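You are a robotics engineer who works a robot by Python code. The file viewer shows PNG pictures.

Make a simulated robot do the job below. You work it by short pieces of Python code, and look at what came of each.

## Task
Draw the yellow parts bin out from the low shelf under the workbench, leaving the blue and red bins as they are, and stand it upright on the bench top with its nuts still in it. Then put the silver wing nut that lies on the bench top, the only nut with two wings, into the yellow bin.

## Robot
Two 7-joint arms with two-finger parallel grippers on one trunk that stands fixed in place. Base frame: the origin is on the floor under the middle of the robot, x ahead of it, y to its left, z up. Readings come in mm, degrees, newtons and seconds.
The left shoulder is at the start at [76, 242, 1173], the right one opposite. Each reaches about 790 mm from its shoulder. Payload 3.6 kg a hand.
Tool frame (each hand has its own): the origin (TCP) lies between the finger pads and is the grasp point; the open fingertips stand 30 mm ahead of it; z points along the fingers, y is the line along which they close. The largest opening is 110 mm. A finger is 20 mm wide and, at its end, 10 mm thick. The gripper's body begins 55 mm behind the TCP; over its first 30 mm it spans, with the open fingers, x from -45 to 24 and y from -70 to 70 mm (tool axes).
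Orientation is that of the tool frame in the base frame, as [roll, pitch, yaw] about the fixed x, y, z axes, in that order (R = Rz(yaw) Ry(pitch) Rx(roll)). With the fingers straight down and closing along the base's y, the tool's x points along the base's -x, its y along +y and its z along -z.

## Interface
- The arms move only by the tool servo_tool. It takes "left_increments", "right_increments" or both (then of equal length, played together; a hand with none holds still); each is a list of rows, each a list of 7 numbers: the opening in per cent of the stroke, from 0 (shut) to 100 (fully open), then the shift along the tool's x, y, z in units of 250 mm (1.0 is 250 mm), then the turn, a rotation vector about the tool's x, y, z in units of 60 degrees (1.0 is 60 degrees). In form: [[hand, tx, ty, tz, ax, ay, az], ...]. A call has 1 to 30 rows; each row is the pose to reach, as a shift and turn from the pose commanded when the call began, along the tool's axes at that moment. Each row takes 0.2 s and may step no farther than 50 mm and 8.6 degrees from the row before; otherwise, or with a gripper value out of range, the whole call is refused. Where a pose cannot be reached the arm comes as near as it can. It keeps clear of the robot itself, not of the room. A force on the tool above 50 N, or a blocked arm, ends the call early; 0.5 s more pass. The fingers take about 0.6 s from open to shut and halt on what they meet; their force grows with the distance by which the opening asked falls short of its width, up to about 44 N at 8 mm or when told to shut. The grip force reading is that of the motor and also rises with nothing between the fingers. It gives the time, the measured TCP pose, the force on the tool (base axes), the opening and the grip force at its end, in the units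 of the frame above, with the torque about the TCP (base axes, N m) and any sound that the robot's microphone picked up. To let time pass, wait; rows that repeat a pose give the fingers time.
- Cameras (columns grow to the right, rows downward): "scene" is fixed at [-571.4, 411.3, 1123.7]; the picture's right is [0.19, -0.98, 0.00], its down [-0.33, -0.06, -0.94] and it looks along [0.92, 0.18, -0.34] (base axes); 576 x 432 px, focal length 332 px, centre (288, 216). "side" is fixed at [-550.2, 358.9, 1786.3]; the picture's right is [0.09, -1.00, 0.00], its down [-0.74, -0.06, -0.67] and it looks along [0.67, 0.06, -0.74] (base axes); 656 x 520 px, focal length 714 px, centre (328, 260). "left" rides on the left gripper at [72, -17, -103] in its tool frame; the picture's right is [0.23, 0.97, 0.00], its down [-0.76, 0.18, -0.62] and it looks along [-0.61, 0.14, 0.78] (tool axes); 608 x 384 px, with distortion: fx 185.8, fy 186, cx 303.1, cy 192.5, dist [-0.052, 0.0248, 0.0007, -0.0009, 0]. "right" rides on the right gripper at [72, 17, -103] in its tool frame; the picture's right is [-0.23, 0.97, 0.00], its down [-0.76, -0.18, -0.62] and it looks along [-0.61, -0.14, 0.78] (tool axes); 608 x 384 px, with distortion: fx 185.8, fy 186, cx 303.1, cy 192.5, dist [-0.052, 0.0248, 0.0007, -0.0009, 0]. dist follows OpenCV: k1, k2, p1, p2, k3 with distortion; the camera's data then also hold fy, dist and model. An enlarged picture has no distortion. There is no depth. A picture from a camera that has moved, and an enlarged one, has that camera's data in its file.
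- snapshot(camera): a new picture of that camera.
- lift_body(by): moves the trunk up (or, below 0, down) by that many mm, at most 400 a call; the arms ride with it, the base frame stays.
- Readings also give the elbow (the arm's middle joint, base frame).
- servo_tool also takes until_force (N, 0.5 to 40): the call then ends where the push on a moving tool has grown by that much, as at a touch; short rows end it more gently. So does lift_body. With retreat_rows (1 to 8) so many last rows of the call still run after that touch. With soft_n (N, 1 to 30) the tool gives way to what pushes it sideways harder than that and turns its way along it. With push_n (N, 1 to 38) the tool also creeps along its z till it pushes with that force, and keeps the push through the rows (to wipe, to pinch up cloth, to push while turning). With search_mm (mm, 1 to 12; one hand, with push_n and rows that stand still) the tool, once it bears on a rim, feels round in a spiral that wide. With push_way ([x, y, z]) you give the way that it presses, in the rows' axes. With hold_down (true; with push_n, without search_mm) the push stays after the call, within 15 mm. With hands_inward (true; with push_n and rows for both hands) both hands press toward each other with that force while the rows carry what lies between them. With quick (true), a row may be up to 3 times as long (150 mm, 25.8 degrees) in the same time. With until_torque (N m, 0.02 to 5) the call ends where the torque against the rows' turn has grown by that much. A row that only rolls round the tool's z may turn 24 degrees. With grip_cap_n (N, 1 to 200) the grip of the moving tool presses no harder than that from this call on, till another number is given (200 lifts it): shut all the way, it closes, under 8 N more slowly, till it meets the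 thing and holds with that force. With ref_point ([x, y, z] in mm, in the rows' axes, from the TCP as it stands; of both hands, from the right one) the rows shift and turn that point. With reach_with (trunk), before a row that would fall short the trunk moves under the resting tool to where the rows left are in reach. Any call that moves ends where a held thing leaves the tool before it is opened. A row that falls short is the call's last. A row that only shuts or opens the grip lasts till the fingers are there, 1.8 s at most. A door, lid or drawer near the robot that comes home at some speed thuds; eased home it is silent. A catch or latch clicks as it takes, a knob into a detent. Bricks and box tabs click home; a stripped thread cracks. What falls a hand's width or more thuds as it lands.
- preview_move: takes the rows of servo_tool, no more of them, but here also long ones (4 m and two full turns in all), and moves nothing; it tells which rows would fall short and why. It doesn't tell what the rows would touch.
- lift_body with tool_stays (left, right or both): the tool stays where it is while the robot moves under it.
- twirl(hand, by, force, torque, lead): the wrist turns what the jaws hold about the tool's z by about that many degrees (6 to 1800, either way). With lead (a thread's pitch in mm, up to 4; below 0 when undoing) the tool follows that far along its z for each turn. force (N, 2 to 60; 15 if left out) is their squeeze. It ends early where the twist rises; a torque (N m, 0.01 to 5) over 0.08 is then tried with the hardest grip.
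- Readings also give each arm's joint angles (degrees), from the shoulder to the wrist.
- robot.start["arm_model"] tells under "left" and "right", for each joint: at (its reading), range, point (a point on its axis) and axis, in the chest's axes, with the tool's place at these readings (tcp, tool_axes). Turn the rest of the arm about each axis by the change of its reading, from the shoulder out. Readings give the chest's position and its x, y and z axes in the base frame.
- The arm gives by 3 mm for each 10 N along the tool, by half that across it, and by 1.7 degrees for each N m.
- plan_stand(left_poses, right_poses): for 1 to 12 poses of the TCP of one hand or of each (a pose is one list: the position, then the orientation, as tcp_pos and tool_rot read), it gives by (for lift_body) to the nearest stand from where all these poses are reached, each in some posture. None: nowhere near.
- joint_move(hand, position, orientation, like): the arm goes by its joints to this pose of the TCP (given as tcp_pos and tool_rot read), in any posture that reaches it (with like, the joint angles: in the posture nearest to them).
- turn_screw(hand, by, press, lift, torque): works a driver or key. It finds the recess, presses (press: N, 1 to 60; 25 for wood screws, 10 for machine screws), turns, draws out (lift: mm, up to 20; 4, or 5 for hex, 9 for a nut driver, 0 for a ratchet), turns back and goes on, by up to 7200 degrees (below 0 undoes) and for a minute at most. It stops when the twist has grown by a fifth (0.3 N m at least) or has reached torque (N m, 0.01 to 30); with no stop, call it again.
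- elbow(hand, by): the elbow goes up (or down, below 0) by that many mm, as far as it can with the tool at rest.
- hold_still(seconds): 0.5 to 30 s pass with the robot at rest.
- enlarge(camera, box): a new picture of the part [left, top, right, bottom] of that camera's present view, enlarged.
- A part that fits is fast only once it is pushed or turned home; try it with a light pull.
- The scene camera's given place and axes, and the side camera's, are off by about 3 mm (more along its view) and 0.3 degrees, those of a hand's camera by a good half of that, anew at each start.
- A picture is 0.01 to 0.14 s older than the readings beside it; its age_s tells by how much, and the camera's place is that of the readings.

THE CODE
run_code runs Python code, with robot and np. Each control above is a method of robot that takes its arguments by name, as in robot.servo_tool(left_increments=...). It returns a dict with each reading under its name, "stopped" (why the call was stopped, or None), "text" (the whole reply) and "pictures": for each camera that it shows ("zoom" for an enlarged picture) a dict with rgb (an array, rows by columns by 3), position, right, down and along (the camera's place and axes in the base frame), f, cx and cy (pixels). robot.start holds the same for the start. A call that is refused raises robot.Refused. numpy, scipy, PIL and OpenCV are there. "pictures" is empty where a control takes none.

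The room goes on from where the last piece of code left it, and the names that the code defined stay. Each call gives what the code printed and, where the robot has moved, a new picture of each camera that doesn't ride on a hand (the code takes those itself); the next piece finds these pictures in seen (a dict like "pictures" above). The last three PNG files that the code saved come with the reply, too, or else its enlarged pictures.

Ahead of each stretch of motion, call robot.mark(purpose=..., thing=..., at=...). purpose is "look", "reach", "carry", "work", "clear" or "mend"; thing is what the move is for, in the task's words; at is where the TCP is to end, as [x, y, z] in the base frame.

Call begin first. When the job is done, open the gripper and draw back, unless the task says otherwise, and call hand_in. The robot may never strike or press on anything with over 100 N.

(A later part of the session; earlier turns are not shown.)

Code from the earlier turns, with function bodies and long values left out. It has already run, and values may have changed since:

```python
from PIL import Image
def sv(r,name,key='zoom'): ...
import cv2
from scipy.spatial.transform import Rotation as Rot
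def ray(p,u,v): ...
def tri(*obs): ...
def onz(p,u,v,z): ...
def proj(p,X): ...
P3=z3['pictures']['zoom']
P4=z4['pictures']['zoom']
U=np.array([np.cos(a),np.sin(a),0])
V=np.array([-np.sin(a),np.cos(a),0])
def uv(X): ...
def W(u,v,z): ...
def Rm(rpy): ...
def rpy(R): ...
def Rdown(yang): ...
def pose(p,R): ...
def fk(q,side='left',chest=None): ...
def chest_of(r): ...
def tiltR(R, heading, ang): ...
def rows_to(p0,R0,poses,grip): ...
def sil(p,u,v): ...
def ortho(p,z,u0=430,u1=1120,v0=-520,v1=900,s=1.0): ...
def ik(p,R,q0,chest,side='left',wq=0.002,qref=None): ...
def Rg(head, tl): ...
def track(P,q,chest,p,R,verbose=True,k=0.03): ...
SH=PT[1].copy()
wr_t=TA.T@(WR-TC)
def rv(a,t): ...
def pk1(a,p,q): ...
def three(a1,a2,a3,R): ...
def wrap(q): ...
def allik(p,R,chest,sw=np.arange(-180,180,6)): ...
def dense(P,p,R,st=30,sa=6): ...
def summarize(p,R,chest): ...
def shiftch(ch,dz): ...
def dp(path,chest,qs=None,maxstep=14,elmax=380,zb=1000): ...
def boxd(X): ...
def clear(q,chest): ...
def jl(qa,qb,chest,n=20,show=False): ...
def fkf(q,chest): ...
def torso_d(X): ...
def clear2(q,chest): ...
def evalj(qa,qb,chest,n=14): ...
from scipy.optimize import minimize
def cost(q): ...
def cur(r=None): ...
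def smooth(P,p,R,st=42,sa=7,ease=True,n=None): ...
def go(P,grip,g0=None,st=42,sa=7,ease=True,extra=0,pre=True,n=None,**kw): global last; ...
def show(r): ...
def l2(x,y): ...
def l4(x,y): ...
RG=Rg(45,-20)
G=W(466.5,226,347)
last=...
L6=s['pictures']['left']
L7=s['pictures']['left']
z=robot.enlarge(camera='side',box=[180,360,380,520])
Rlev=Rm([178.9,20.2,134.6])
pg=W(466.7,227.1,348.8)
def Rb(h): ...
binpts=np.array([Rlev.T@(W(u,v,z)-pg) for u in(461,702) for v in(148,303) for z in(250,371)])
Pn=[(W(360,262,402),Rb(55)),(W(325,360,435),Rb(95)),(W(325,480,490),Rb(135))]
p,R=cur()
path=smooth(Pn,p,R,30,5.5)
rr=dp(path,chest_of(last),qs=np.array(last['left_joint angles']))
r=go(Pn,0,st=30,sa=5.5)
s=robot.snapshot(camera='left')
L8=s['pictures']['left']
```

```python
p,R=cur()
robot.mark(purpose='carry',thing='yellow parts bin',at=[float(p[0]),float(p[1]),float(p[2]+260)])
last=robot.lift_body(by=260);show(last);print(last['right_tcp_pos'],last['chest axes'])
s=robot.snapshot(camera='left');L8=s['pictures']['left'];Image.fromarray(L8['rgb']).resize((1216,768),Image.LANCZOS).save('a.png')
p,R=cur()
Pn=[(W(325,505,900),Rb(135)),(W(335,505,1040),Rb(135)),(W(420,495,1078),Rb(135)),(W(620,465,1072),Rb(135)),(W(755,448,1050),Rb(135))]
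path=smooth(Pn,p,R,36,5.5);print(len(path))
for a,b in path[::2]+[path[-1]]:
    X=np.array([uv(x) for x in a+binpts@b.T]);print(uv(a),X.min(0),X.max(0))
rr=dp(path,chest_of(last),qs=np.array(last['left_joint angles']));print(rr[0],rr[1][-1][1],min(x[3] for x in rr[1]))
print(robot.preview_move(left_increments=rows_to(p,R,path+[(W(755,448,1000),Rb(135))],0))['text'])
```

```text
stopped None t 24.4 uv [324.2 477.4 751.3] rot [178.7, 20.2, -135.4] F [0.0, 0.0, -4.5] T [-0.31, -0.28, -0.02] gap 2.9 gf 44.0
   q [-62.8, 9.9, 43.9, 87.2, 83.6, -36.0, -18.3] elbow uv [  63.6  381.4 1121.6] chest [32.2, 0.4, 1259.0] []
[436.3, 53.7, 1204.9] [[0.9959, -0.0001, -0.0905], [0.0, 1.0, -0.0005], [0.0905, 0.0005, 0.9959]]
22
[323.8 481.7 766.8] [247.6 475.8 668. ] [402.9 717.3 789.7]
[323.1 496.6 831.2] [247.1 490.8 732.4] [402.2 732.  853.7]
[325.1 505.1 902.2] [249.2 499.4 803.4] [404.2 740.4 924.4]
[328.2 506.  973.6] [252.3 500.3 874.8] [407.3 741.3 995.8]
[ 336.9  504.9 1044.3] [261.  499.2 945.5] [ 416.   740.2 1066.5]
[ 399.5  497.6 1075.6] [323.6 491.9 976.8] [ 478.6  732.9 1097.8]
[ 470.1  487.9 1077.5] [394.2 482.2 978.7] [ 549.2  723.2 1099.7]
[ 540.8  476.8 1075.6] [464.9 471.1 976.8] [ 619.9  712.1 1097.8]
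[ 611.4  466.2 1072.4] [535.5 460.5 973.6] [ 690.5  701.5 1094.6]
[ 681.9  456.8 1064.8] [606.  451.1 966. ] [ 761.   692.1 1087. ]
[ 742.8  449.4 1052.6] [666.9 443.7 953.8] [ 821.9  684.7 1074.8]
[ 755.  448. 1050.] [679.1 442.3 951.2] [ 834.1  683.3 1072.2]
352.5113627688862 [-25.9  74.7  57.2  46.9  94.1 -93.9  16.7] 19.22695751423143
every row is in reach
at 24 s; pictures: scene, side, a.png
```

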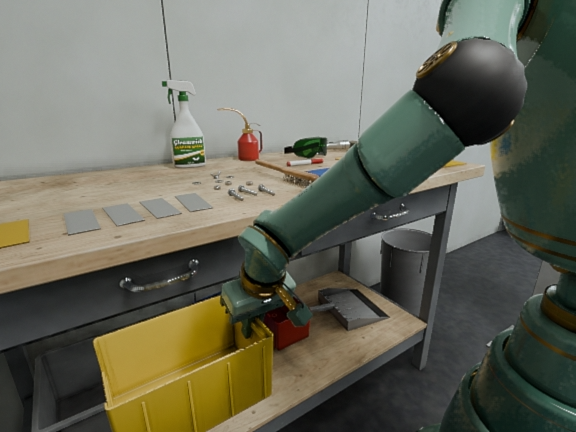

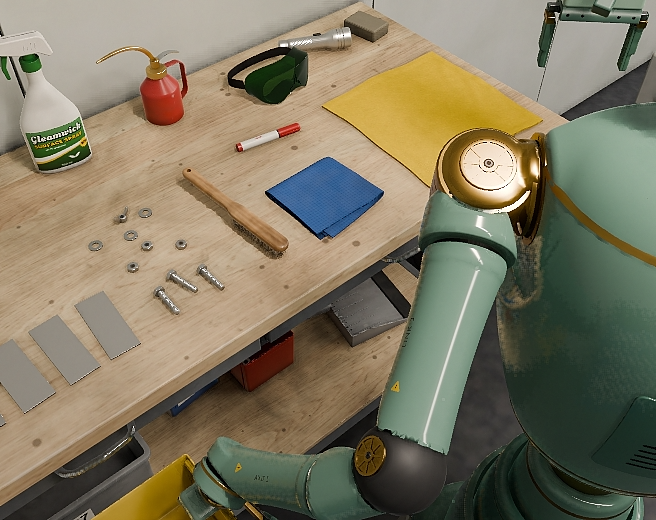

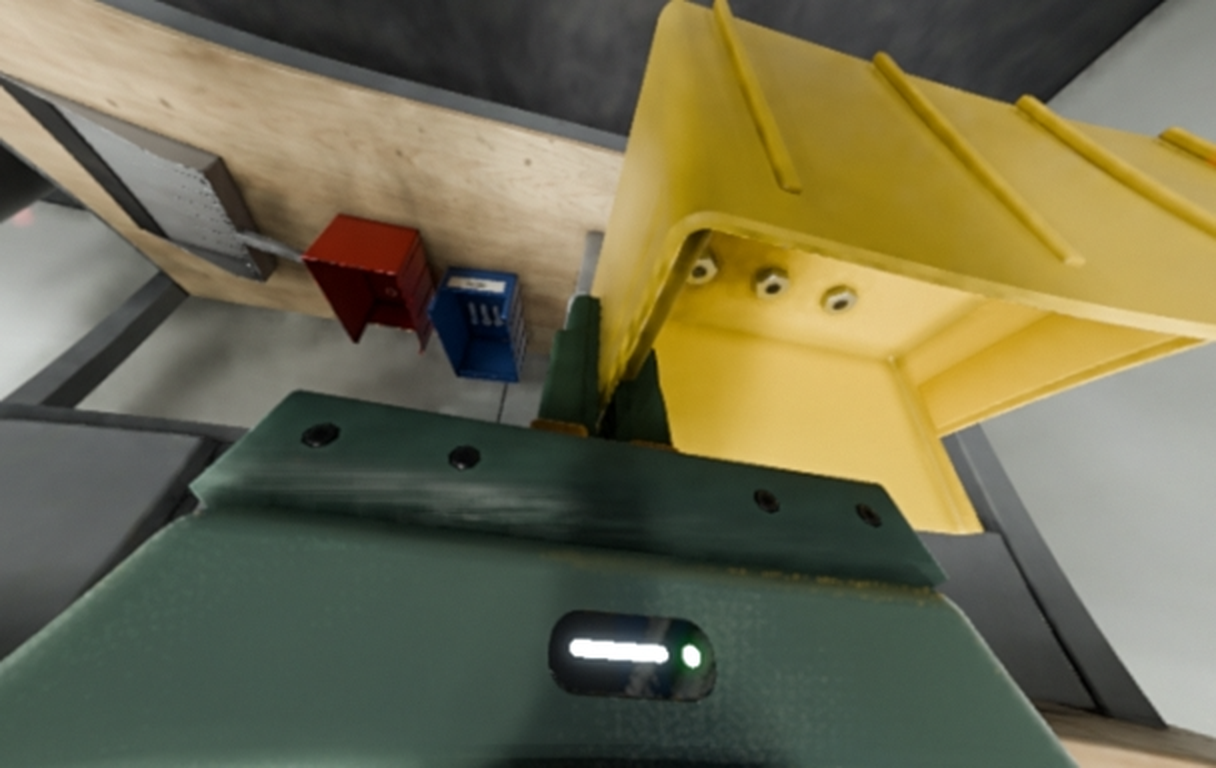

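```python
Pn=[(W(325,505,900),Rb(135)),(W(335,505,1040),Rb(135)),(W(420,495,1078),Rb(135)),(W(620,463,1072),Rb(135)),(W(725,447,1056),Rb(135)),(W(755,444,1028),Rb(135))]
robot.mark(purpose='carry',thing='yellow parts bin',at=[float(x) for x in Pn[-1][0]])
r=go(Pn,0,st=32,sa=5.5)
s=robot.snapshot(camera='left');L9=s['pictures']['left'];Image.fromarray(L9['rgb']).resize((1216,768),Image.LANCZOS).save('a.png')
z=robot.enlarge(camera='scene',box=[40,100,260,250]);sv(z,'b.png');Pb=z['pictures']['zoom']
z=robot.enlarge(camera='side',box=[0,130,250,330]);sv(z,'c.png');Pc=z['pictures']['zoom']
```

```text
stopped None t 30.2 uv [ 754.6  445.8 1029.4] rot [178.6, 20.6, -135.5] F [-0.2, 0.0, -4.0] T [-0.29, -0.32, 0.0] gap 2.9 gf 43.5
   q [-31.3, 73.7, 56.0, 48.7, 96.2, -88.4, 16.2] elbow uv [ 406.4  368.  1197.2] chest [32.7, 0.4, 1258.9] []
at 30 s; pictures: scene, side, a.png, b.png, c.png
```

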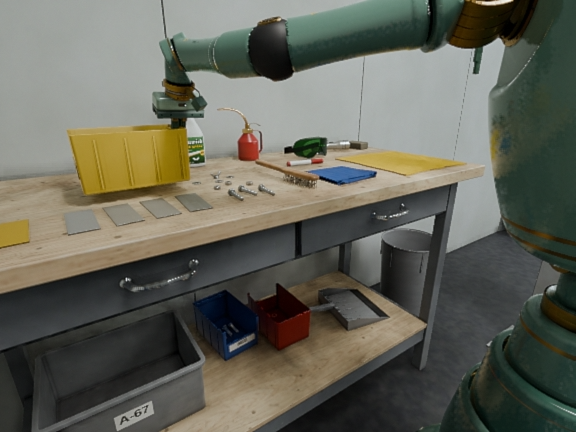

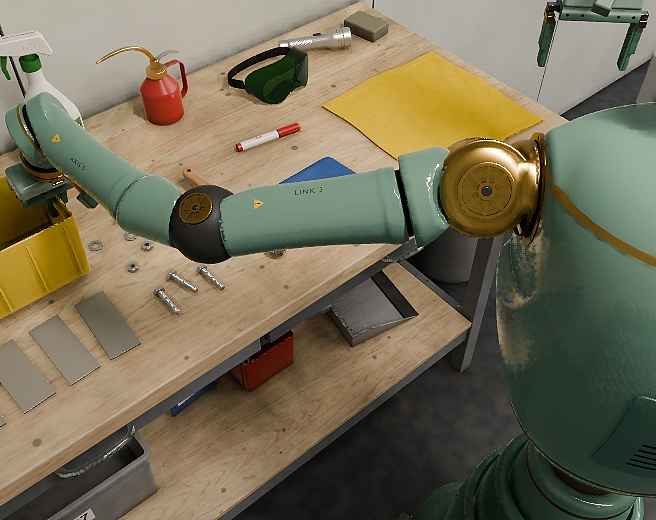

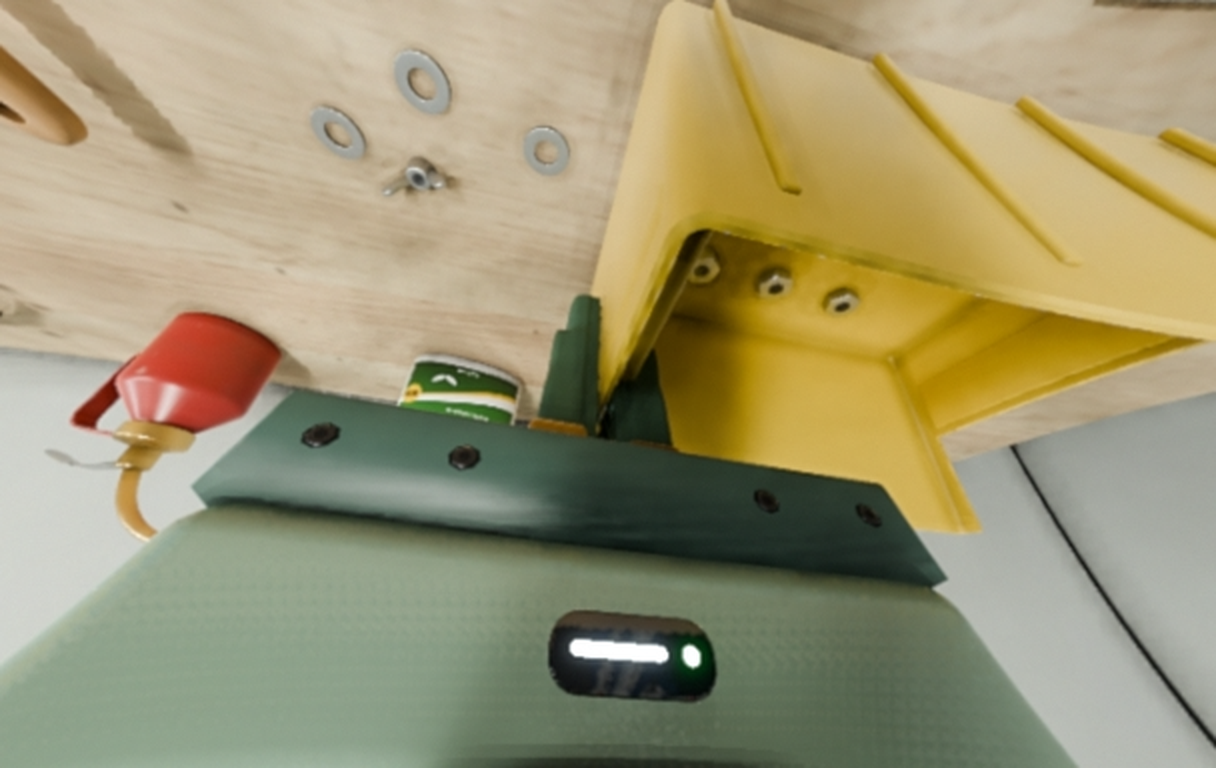

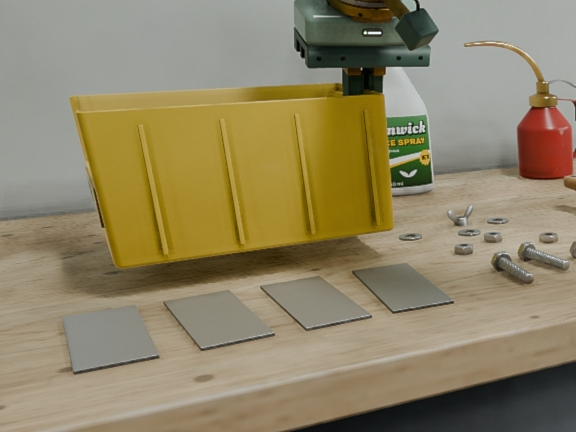

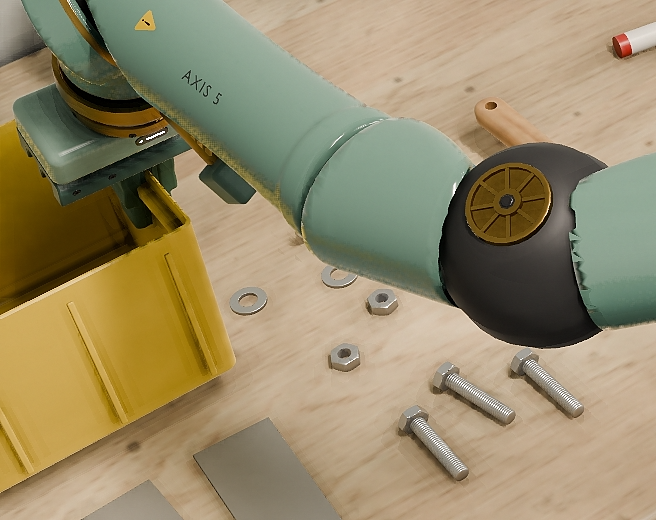

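```python
z=robot.enlarge(camera='left',box=[140,20,300,120]);sv(z,'a.png');L10=z['pictures']['zoom']
print('bin bottom corner',uv(tri((Pb,393,229),(Pc,234,368))[0]),tri((Pb,393,229),(Pc,234,368))[1])
print('washer',uv(onz(L9,546/2,150/2,904)),uv(onz(Pc,248,300,904)),'plate',uv(onz(Pc,268,417,904)),uv(onz(L9,1095/2,2,904)))
p,R=cur()
tgt=W(755,444,996)
robot.mark(purpose='carry',thing='yellow parts bin',at=[float(x) for x in W(755,444,1002)])
r=go([(tgt,Rb(135))],0,st=4,ease=False,until_force=4)
z=robot.enlarge(camera='scene',box=[40,100,260,250]);sv(z,'b.png');Pb=z['pictures']['zoom']
```

```text
bin bottom corner [683.4 447.8 931.7] [1.3, 1.3]
washer [753.  406.4 904. ] [758.5 407.8 904. ] plate [660.3 445.7 904. ] [660.  596.2 904. ]
stopped stopped in row 9 (left hand): the force on the tool changed by as much as was asked; the commanded pose now lies on the row's line, as far along as the tool got t 32.6 uv [ 753.8  442.5 1002.1] rot [178.6, 20.2, -135.6] F [0.3, -0.4, -2.6] T [-0.07, -0.26, 0.0] gap 2.9 gf 43.9
   q [-28.7, 73.1, 49.0, 47.2, 96.4, -83.2, 14.0] elbow uv [ 409.3  366.8 1188.2] chest [32.2, 0.6, 1258.9] []
at 33 s; pictures: scene, side, a.png, b.png
```

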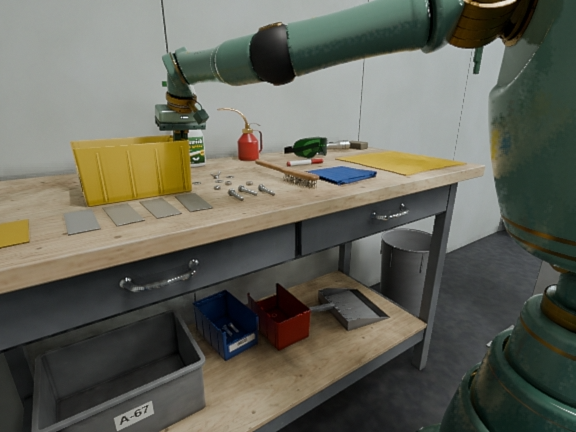

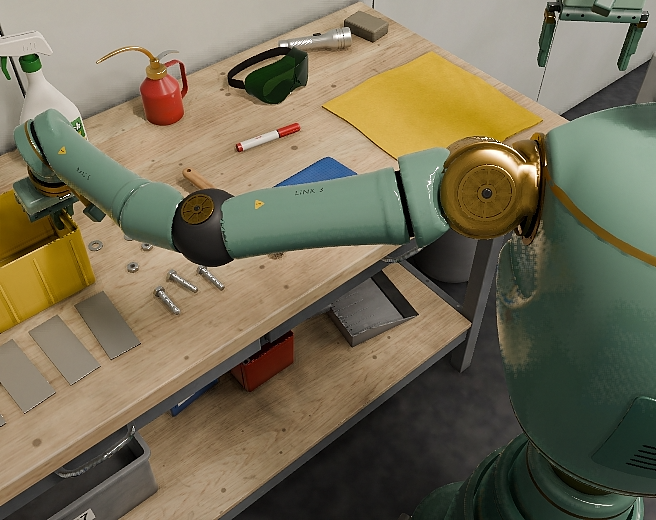

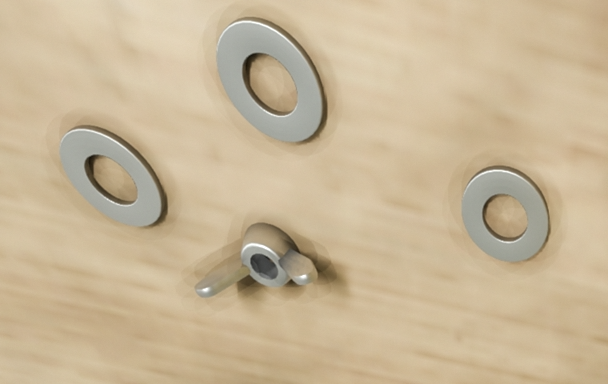

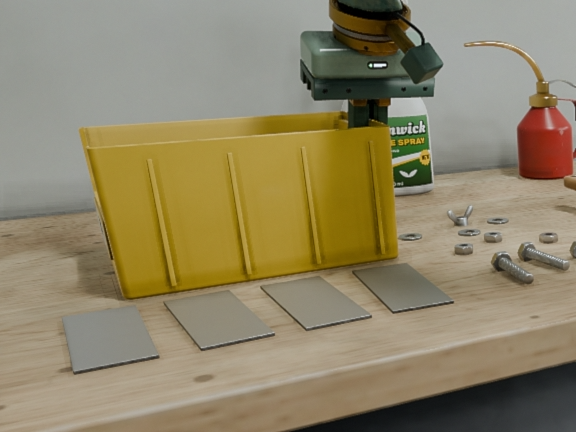

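```python
z=robot.enlarge(camera='left',box=[130,50,260,132]);sv(z,'a.png');L11=z['pictures']['zoom']
z=robot.enlarge(camera='scene',box=[203,166,231,187]);sv(z,'b.png');P11=z['pictures']['zoom']
for n,o in [('hub',[(P3,205,99),(P4,188,154),(L10,264,266)]),('tipR',[(P3,222,63),(P4,209,131),(L10,204,290)]),('tipL',[(P3,179,104),(P4,166,141),(L10,304,275)]),('washer',[(P3,237,168),(P4,205,183),(L10,270,78)]),('washer1',[(P3,292,83),(P4,262,159),(L10,111,175)]),('washer3',[(P3,107,206),(P4,88,191),(L10,505,213)])]:
    X,e=tri(*o);print(n,uv(X),e,uv(onz(*o[2],X[2])))
```

```text
hub [782.  340.5 910.8] [1.9, 0.9, 1.1] [780.7 340.6 910.8]
tipR [787.1 325.9 920.9] [2.4, 1.4, 1.5] [785.3 326.7 920.9]
tipL [775.2 355.3 921.2] [2.3, 1.1, 1.5] [773.4 355.7 921.2]
washer [737.1 350.  905.3] [2.3, 1.2, 1.3] [735.7 349.7 905.3]
washer1 [770.  302.1 905.5] [2.2, 1.0, 1.4] [768.3 302.8 905.5]
washer3 [754.1 407.3 905.2] [2.3, 0.8, 1.6] [752.5 406.7 905.2]
at 33 s; pictures: a.png, b.png
```

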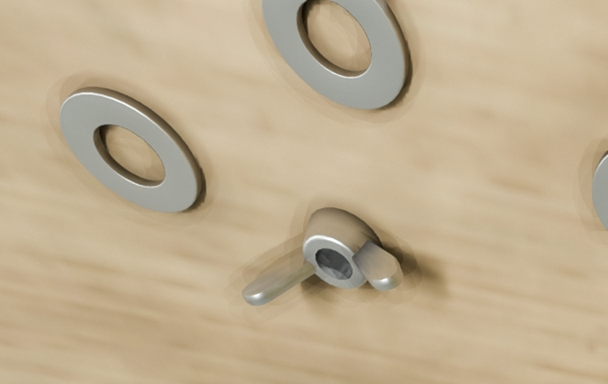

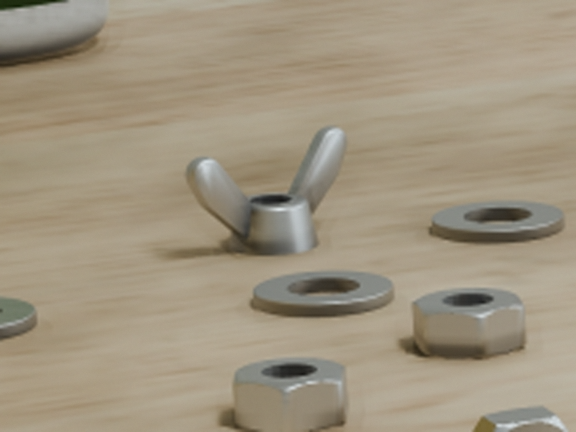

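```python
ch=chest_of(last);shp=ch[1]@SH+ch[0];print(uv(shp))
p,R=cur();X=np.array([uv(x) for x in p+binpts@R.T]);print(X)
def boxpts(x,y,z,n=6):
    g=np.array(np.meshgrid(np.linspace(*x,n),np.linspace(*y,n),np.linspace(*z,n))).reshape(3,-1).T;return g
HP=np.r_[boxpts((-10,10),(-40,40),(-55,30),7),boxpts((-45,24),(-60,60),(-115,-55),9),boxpts((55,108),(-38,4),(-135,-88),5),boxpts((24,60),(-25,0),(-150,-110),3)]
UVM=np.array([U,V,[0,0,1]])
def wall_clear(p,R,bu=(678,832),bv=(437,678),top=1025):
    X=(p+HP@R.T)@UVM.T;u,v,z=X.T
    def bd(u0,u1,v0,v1):
        d=np.c_[np.maximum(u0-u,u-u1),np.maximum(v0-v,v-v1),z-top];return np.linalg.norm(np.maximum(d,0),axis=1)+np.minimum(d.max(1),0)
    d=np.minimum.reduce([bd(bu[0],bu[0]+6,*bv),bd(bu[1]-6,bu[1],*bv),bd(*bu,bv[0],bv[0]+11)])
    return d.min()
def Rx(x): return tiltR(Rdown(x[3]),x[4],x[5])
def cst(x):
    p=W(*x[:3]);R=Rx(x);d=np.linalg.norm(p+R@wr_t-shp)
    c=min(wall_clear(p-R[:,2]*k,R) for k in(0,8,16,30,50))
    return (p+R[:,2]*21)[2]+5*max(0,d-588)+10*max(0,8-c)+0.05*abs(x[3]-150)+0.1*x[5]
for st in ([745,500,990,135,60,22],[760,520,970,135,70,35],[770,510,960,150,70,40]):
    x=np.array(st,float)
    for it in range(3): x=minimize(cst,x,method='Nelder-Mead',options=dict(maxfev=900,initial_simplex=x+np.r_[np.zeros((1,6)),np.eye(6)*8])).x
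    pp=W(*x[:3]);RR=Rx(x);print(x,'nut',uv(pp+RR[:,2]*21),'d',np.linalg.norm(pp+RR@wr_t-shp).round(),'clear',wall_clear(pp,RR).round(1))
```

```text
[ 207.6  134.7 1257.2]
[[ 832.9  437.2  903.3]
 [ 832.9  436.6 1024.3]
 [ 677.9  437.4  903.3]
 [ 677.9  436.8 1024.3]
 [ 833.3  678.2  904.5]
 [ 833.3  677.6 1025.5]
 [ 678.3  678.4  904.5]
 [ 678.3  677.8 1025.5]]
[727.8 501.4 987.7 157.3  67.   17.4] nut [733.6 503.7 967.7] d 588.0 clear 8.0
[757.1 539.5 971.6 139.4  70.8  36. ] nut [768.2 544.8 954.6] d 588.0 clear 8.0
[199.7 144.3 479.3 150.  692.7  -1.3] nut [199.6 144.8 458.3] d 588.0 clear 502.8
at 33 s; pictures: none, as the robot has not moved
```

```python
p,R=cur()
RW=tiltR(Rdown(157.5),67.5,20);WN=W(779.5,341,919);GW=WN-RW[:,2]*21;PRE=GW-RW[:,2]*45
up=p-R[:,2]*80
robot.mark(purpose='clear',thing='yellow parts bin',at=[float(x) for x in up])
rows=[[32,0,0,0,0,0,0]]+rows_to(p,R,[(p-R[:,2]*k,R) for k in (8,30,58,80)],[36,40,44,46])
last=robot.servo_tool(left_increments=rows);show(last)
if not last['stopped']:
    p,R=cur()
    Pn=[(W(733,395,1078),tiltR(Rdown(143),53,20)),(W(745,340,1030),tiltR(Rdown(154),64,20)),(PRE,RW)]
    path=smooth(Pn,p,R,32,6);print('clearance to bin',[round(wall_clear(a,b)) for a,b in path])
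    robot.mark(purpose='reach',thing='silver wing nut',at=[float(x) for x in PRE])
    r=go(Pn,50,g0=46,st=32,sa=6)
    z=robot.enlarge(camera='left',box=[223,70,383,220]);L12=z['pictures']['zoom']
    im=cv2.resize(np.ascontiguousarray(L12['rgb']),None,fx=2,fy=2,interpolation=cv2.INTER_CUBIC)
    for c in [(780.7,340.6,910.8),(785.3,326.7,920.9),(773.4,355.7,921.2)]:
        x=proj(L12,W(*c))*2+0.5;cv2.circle(im,(int(x[0]),int(x[1])),4,(255,0,255),1)
    Image.fromarray(im).save('a.png')
    z=robot.enlarge(camera='scene',box=[60,100,280,250]);sv(z,'b.png')
```

```text
stopped None t 35.3 uv [ 725.1  442.4 1078.6] rot [178.9, 20.1, -135.3] F [-1.0, -0.1, -0.5] T [-0.01, 0.01, 0.01] gap 50.8 gf 0.1
   q [-36.2, 68.8, 73.1, 61.6, 95.3, -104.9, 26.6] elbow uv [ 383.4  382.7 1187.8] chest [32.3, 0.4, 1258.9] []
clearance to bin [22, 22, 24, 36, 50, 58, 52, 46]
stopped None t 37.5 uv [758.2 331.4 979.9] rot [179.8, 19.9, -112.8] F [-0.1, 0.7, -0.3] T [0.01, 0.0, 0.0] gap 54.8 gf 0.3
   q [-39.8, 79.5, 37.4, 68.5, 93.6, -76.3, 65.0] elbow uv [ 417.9  361.8 1213.7] chest [33.5, 0.6, 1258.1] []
at 37 s; pictures: scene, side, a.png, b.png
```

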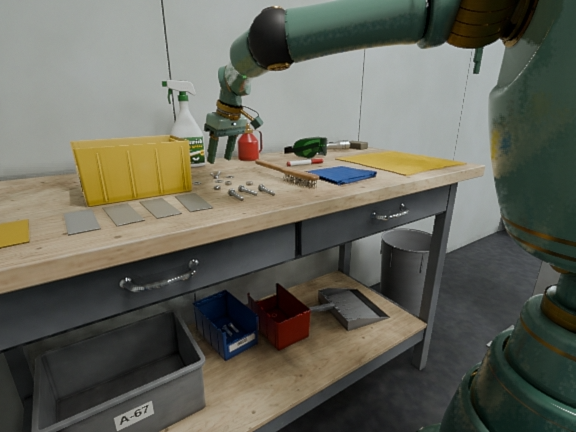

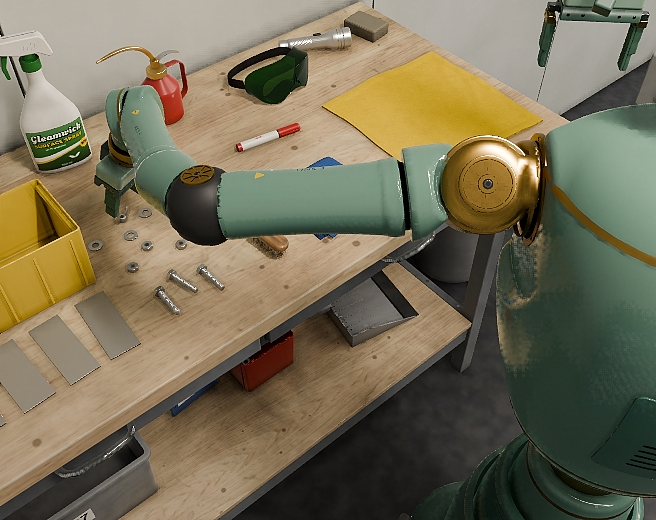

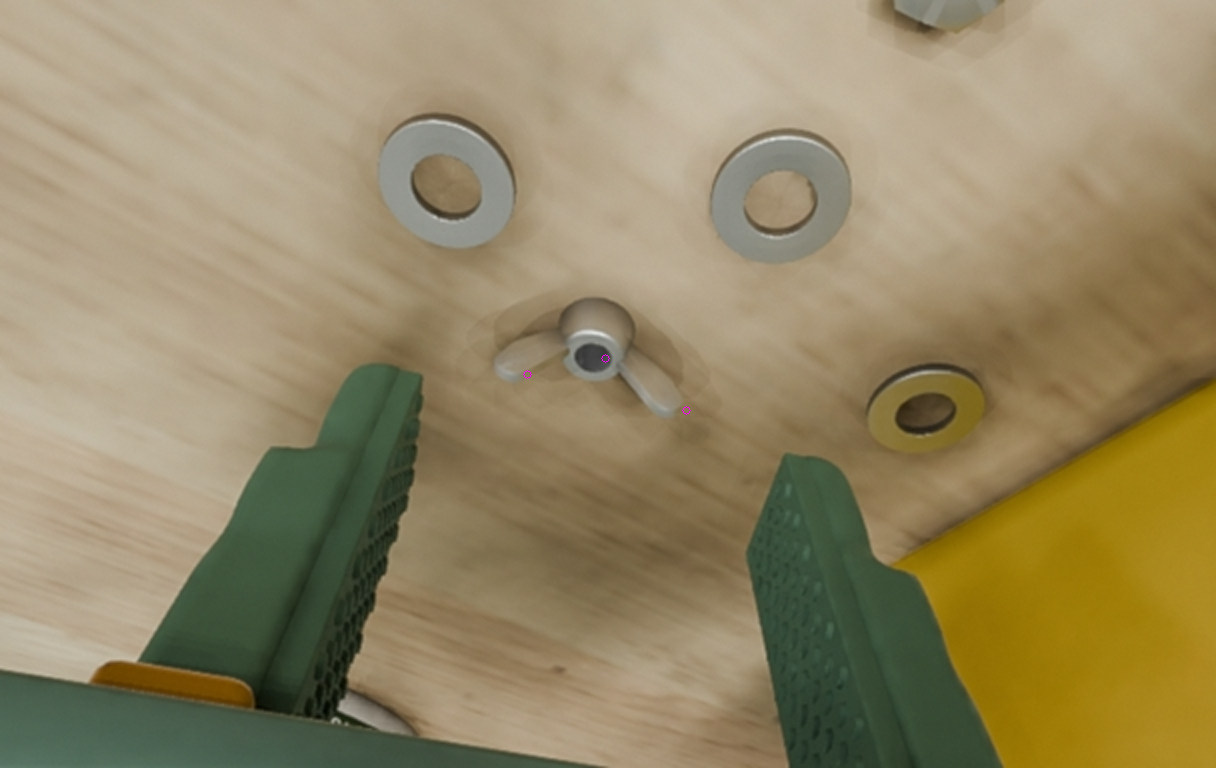

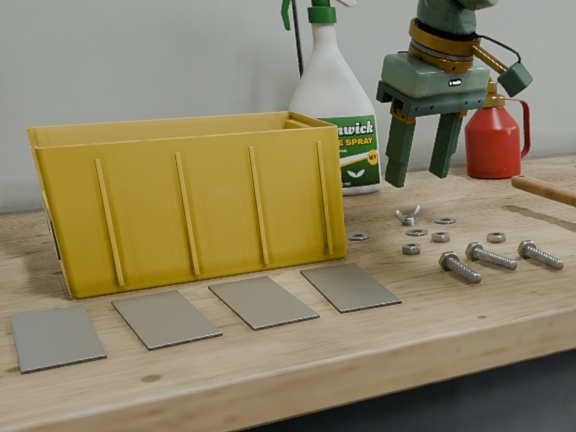

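```python
def l12(x,y): return (L12,(x-.5)/2,(y-.5)/2)
T={}
for n,o in [('hub',[(L10,264,266),(L11,332,264),l12(592,357)]),('tipR',[(L10,204,290),(L11,255,297),l12(509,373)]),('tipL',[(L10,304,275),(L11,386,283),l12(668,408)]),('washer',[(L10,270,78),(L11,336,35),l12(780,198)])]:
    X,e=tri(*o);T[n]=onz(*o[2],{'hub':911,'washer':905}.get(n,921));print(n,uv(X),e,uv(T[n]))
p,R=cur()
print('finger corners in tool frame')
for px in [(421,374),(784,454),(749,553)]:
    o,d=ray(*l12(*px));o=R.T@(o-p);d=R.T@d;print(o+d*(30-o[2])/d[2])
c=(T['tipR']+T['tipL'])/2;d=T['tipL']-T['tipR'];print(uv(c),np.degrees(np.arctan2(d[1],d[0])),np.linalg.norm(d))
```

```text
hub [782.9 339.  909.2] [1.1, 0.8, 0.3] [781.8 338.2 911. ]
tipR [788.4 324.6 918.5] [1.1, 0.4, 0.6] [787.  323.7 921. ]
tipL [776.7 354.  918.6] [1.3, 0.9, 0.4] [775.2 352.5 921. ]
washer [738.5 347.9 902.1] [1.3, 0.9, 0.3] [737.4 346.5 905. ]
finger corners in tool frame
[  9.3 -30.8  30. ]
[ 9.3 27.3 30. ]
[-10.2  28.   30. ]
[781.1 338.1 921. ] 157.22866922204517 31.144627007845816
at 37 s; pictures: none, as the robot has not moved
```

```python
RW=tiltR(Rdown(157.2),67.2,20);WN=W(781.4,340.5,917.5);GW=WN-RW[:,2]*21
robot.mark(purpose='reach',thing='silver wing nut',at=[float(x) for x in GW])
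r=go([(GW,RW)],46,g0=50,st=13)
if r and not r['stopped'] and np.linalg.norm(r['left_force'])<3:
    last=robot.servo_tool(left_increments=[[0,0,0,0,0,0,0]],grip_cap_n=16);show(last)
z=robot.enlarge(camera='left',box=[233,100,373,220]);sv(z,'a.png')
z=robot.enlarge(camera='scene',box=[185,145,255,198]);sv(z,'b.png')
```

```text
stopped None t 40.0 uv [775.7 339.4 937.4] rot [-179.7, 20.1, -112.5] F [0.6, -1.2, -0.8] T [-0.01, 0.01, -0.01] gap 51.2 gf 0.1
   q [-49.2, 95.6, 13.0, 56.8, 117.2, -48.4, 51.3] elbow uv [ 461.1  319.5 1255.3] chest [33.6, 0.6, 1258.0] []
stopped None t 41.7 uv [776.  339.3 938.3] rot [-179.7, 19.9, -112.4] F [-0.1, 0.4, -0.9] T [-0.02, -0.01, -0.01] gap 37.0 gf 13.0
   q [-50.6, 96.3, 13.3, 56.1, 118.9, -48.0, 50.3] elbow uv [ 461.4  317.4 1255.6] chest [33.8, 0.6, 1258.0] []
at 42 s; pictures: scene, side, a.png, b.png
```

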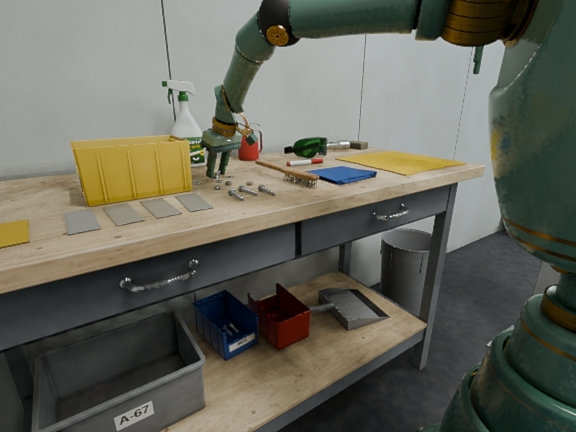

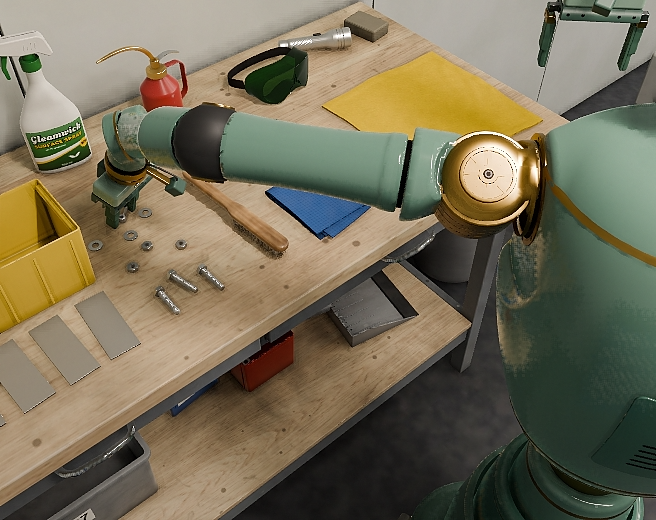

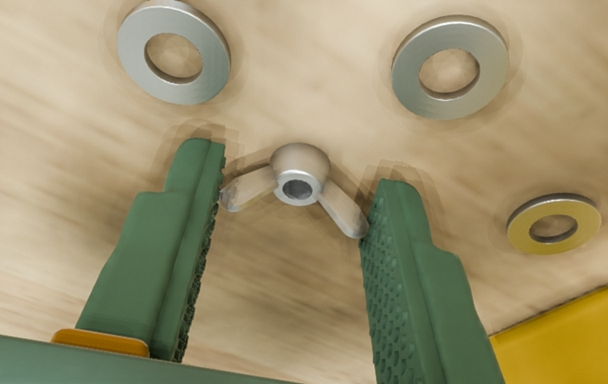

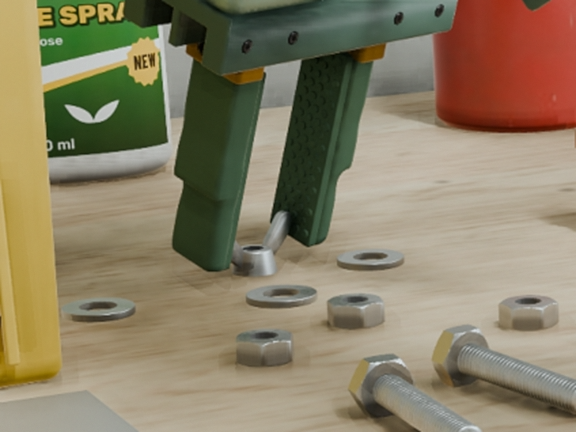

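```python
z=robot.enlarge(camera='side',box=[0,160,140,300]);Pd=z['pictures']['zoom']
im=np.ascontiguousarray(Pd['rgb']).copy()
for c in [(681,437,1023),(830,437,1023),(681,437,902)]:
    x=proj(Pd,W(*c));cv2.circle(im,(int(x[0]),int(x[1])),4,(255,0,255),1)
Image.fromarray(im).save('a.png')
def cst2(x,tl):
    p=W(*x[:3]);R=tiltR(Rdown(x[3]),x[4],tl);d=np.linalg.norm(p+R@wr_t-shp)
    c=min(wall_clear(p-R[:,2]*k,R) for k in(0,8,16,30,50))
    return (p+R[:,2]*21)[2]+5*max(0,d-586)+10*max(0,10-c)+0.05*abs(x[3]-150)+10*max(0,720-x[0])+10*max(0,490-x[1])
cands={}
for tl in (20,26,32,36):
    x=np.array([745,520,985,145,68.])
    for it in range(3): x=minimize(cst2,x,args=(tl,),method='Nelder-Mead',options=dict(maxfev=600,initial_simplex=x+np.r_[np.zeros((1,5)),np.eye(5)*8])).x
    pp=W(*x[:3]);RR=tiltR(Rdown(x[3]),x[4],tl);cands[tl]=(pp,RR);print(tl,x,'nut',uv(pp+RR[:,2]*21),'d',np.linalg.norm(pp+RR@wr_t-shp).round(),'clear',wall_clear(pp,RR).round(1))
```

```text
20 [728.  502.5 991.5 149.4  59.4] nut [735.  504.2 971.8] d 583.0 clear 10.0
26 [735.3 532.9 988.5 137.8  79.8] nut [742.8 538.2 969.6] d 586.0 clear 10.0
32 [746.3 541.1 978.8 139.2  78.9] nut [755.5 547.3 961. ] d 586.0 clear 10.0
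36 [756.8 535.  978.4 138.7  65.9] nut [768.3 539.4 961.4] d 586.0 clear 10.0
at 42 s; pictures: a.png
```

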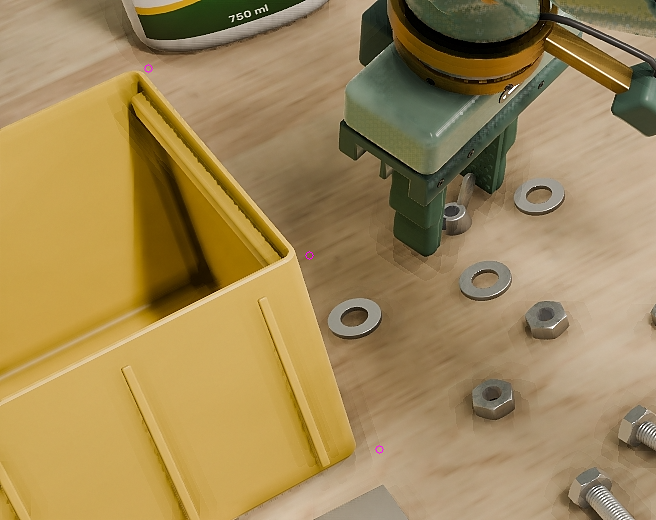

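```python
PD,RD=cands[32];PD=PD+3*V
p,R=cur()
Pn=[(W(770,338,975),RW),(W(745,350,1060),tiltR(Rdown(152),69,22)),(W(715,425,1097),tiltR(Rdown(145),75,27)),(PD-RD[:,2]*95,RD),(PD-RD[:,2]*45,RD)]
path=smooth(Pn,p,R,28,6);print([round(wall_clear(a,b,bv=(440,682))) for a,b in path]);print([round(np.linalg.norm(a+b@wr_t-shp)) for a,b in path])
tx=robot.preview_move(left_increments=rows_to(p,R,path+[(PD,RD)],0))['text'];print(tx)
if 'every row' in tx and min(wall_clear(a,b,bv=(440,682)) for a,b in path)>12:
    robot.mark(purpose='carry',thing='silver wing nut',at=[float(x) for x in Pn[-1][0]])
    r=go(Pn,0,st=28,sa=6)
    s=robot.snapshot(camera='left');Image.fromarray(s['pictures']['left']['rgb']).resize((1216,768),Image.LANCZOS).save('a.png')
    z=robot.enlarge(camera='scene',box=[50,70,250,220]);sv(z,'b.png')
    z=robot.enlarge(camera='side',box=[0,140,200,340]);sv(z,'c.png')
```

```text
[37, 41, 57, 54, 48, 41, 37, 43, 39, 28, 16, 24, 24, 20, 13]
[552, 543, 533, 522, 511, 502, 499, 498, 499, 503, 509, 522, 540, 552, 558]
every row is in reach
stopped None t 45.1 uv [ 729.1  530.  1014.6] rot [162.7, 27.5, -135.4] F [0.1, -0.5, 0.5] T [0.0, -0.01, -0.01] gap 37.0 gf 12.8
   q [-30.8, 63.0, 65.8, 54.9, 68.5, -79.6, 14.1] elbow uv [ 370.2  382.4 1152.8] chest [32.9, 0.4, 1259.3] []
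at 45 s; pictures: scene, side, a.png, b.png, c.png
```

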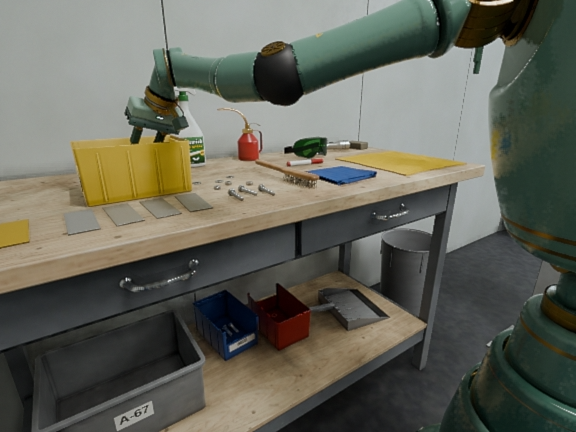

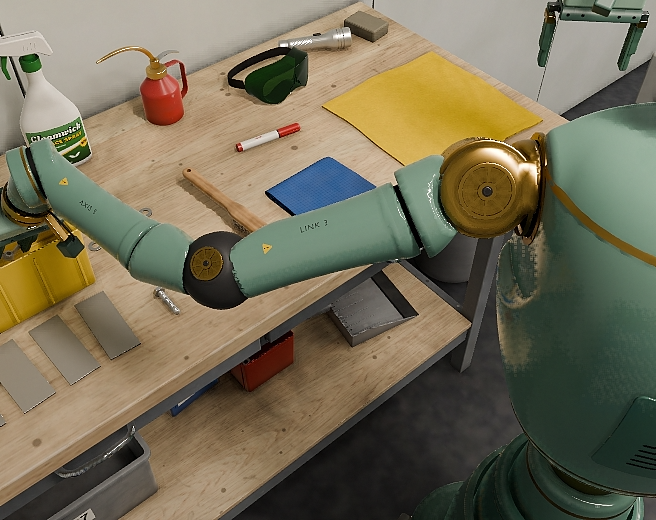

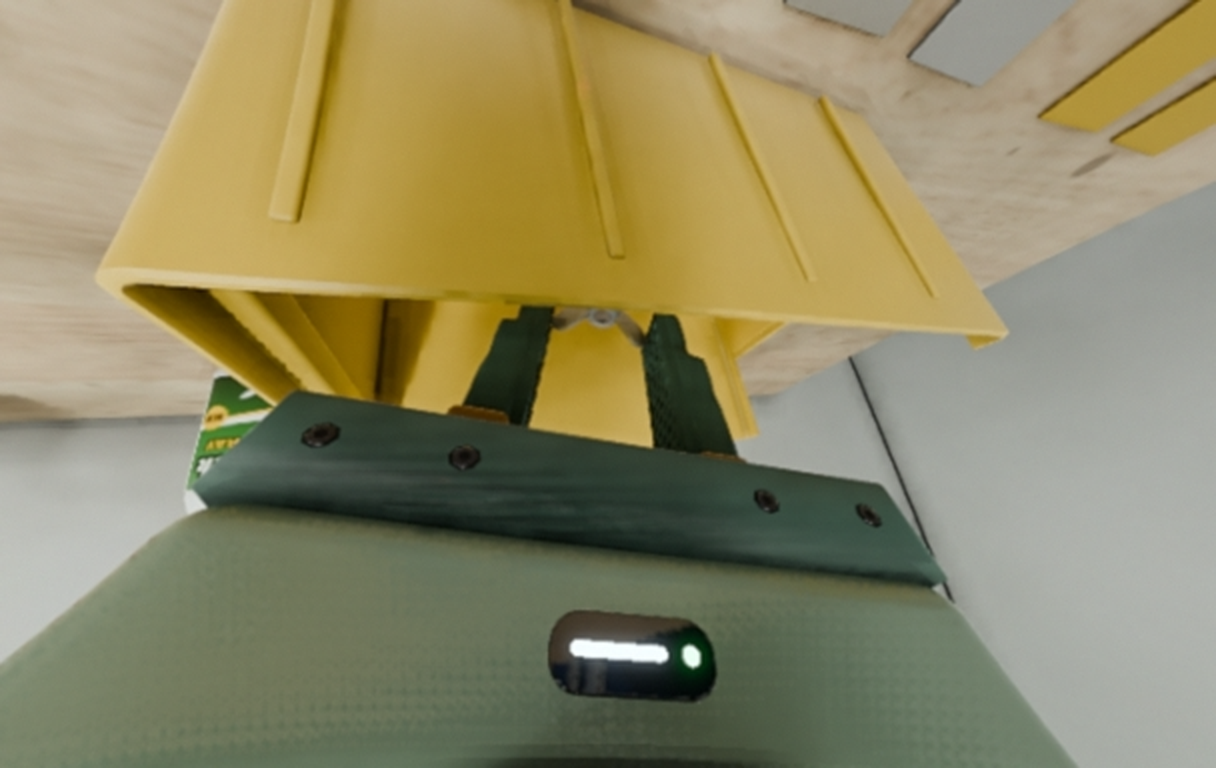

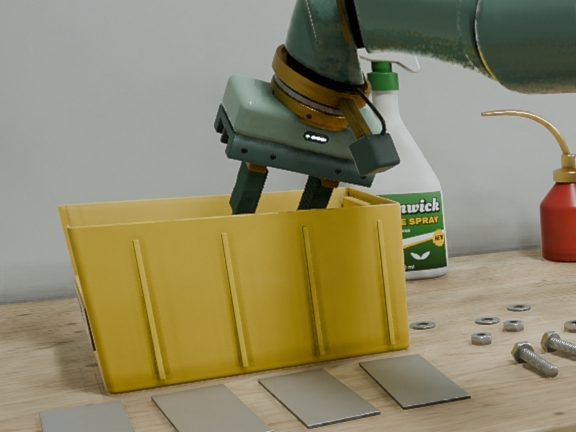

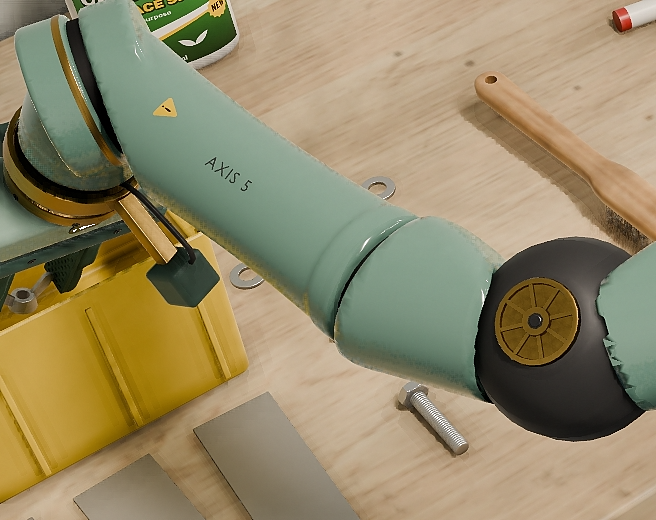

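```python
robot.mark(purpose='carry',thing='silver wing nut',at=[float(x) for x in PD])
r=go([(PD,RD)],0,st=6,ease=False,until_force=3)
z=robot.enlarge(camera='scene',box=[50,70,250,220]);sv(z,'b.png')
z=robot.enlarge(camera='side',box=[0,140,200,340]);sv(z,'c.png')
```

```text
stopped None t 47.4 uv [745.6 546.2 980.2] rot [162.8, 27.5, -134.7] F [1.0, -0.1, -0.4] T [-0.01, -0.03, -0.01] gap 37.0 gf 12.8
   q [-20.2, 68.4, 51.4, 37.3, 69.4, -67.1, 4.3] elbow uv [ 400.4  359.6 1168.1] chest [32.7, 0.3, 1259.3] []
at 47 s; pictures: scene, side, b.png, c.png
```

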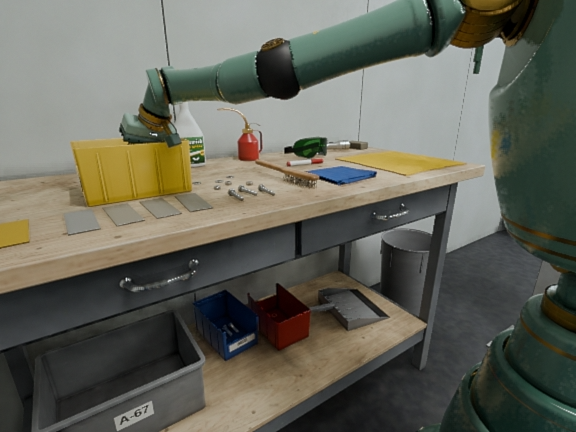

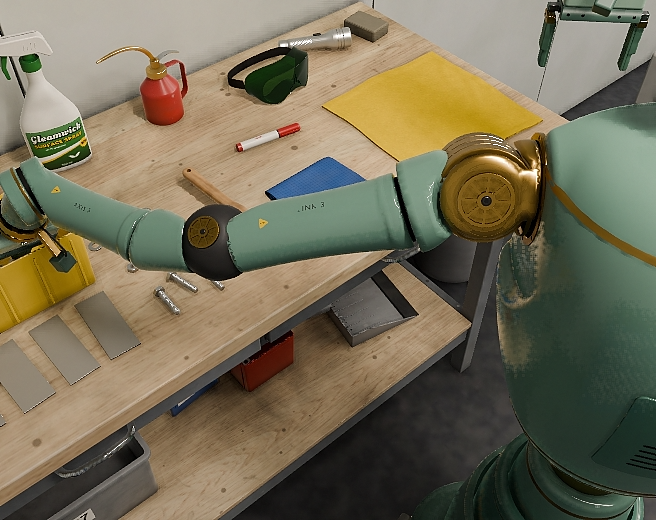

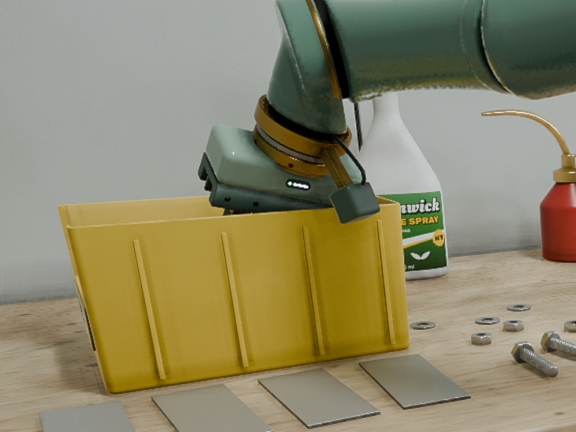

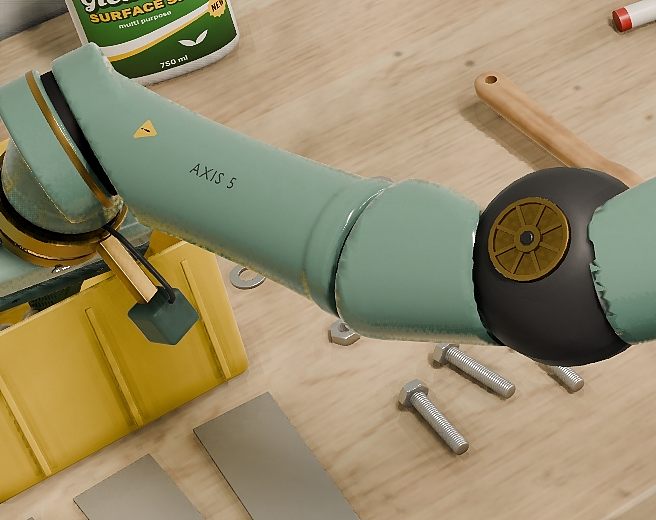

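```python
p,R=cur()
END=W(700,490,1165);RE=tiltR(Rdown(140),65,17)
Pn=[(p-R[:,2]*50,R),(p-R[:,2]*100,R),(END,RE)]
path=smooth(Pn,p,R,30,6);print([round(wall_clear(a,b,bv=(440,682))) for a,b in path])
gs=[46,46,46]+list(np.linspace(55,100,len(path)-3))
rows=[[46,0,0,0,0,0,0],[46,0,0,0,0,0,0]]+rows_to(p,R,path,gs)
tx=robot.preview_move(left_increments=rows)['text'];print(tx)
if 'every row' in tx:
    robot.mark(purpose='clear',thing='silver wing nut',at=[float(x) for x in END])
    last=robot.servo_tool(left_increments=rows);show(last);print(last['text'][-300:])
    s=robot.snapshot(camera='left');Image.fromarray(s['pictures']['left']['rgb']).resize((1216,768),Image.LANCZOS).save('a.png')
    c=proj(s['pictures']['left'],W(760,545,905));z=robot.enlarge(camera='left',box=[int(c[0]-80),max(0,int(c[1]-50)),int(c[0]+80),max(0,int(c[1]-50))+100]);sv(z,'b.png')
    z=robot.enlarge(camera='scene',box=[180,270,360,430]);sv(z,'c.png')
```

```text
[10, 10, 23, 23, 31, 52, 78, 97, 105]
every row is in reach
stopped None t 50.2 uv [ 700.   488.3 1165. ] rot [175.6, 16.6, -130.9] F [-0.1, -0.6, -0.2] T [0.02, -0.01, 0.03] gap 110.0 gf 0.0
   q [-38.7, 75.4, 92.6, 55.1, 94.4, -128.2, 34.4] elbow uv [ 403.   376.4 1222. ] chest [33.2, 0.3, 1258.8] []
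-103.3, 77.6, -90.0, 102.7, -139.5]
right_elbow: [325.2, -214.2, 1405.7]
left joints allow a turn about the tool's z of: [200.0, -130.0]
trunk travel left (down, up): [-373.0, 391.0]
chest position: [33.2, 0.3, 1258.8]
chest axes: [[0.9959, 0.0, -0.091], [0.0, 1.0, -0.0003], [0.091, 0.0003, 0.9959]]
at 50 s; pictures: scene, side, a.png, b.png, c.png
```

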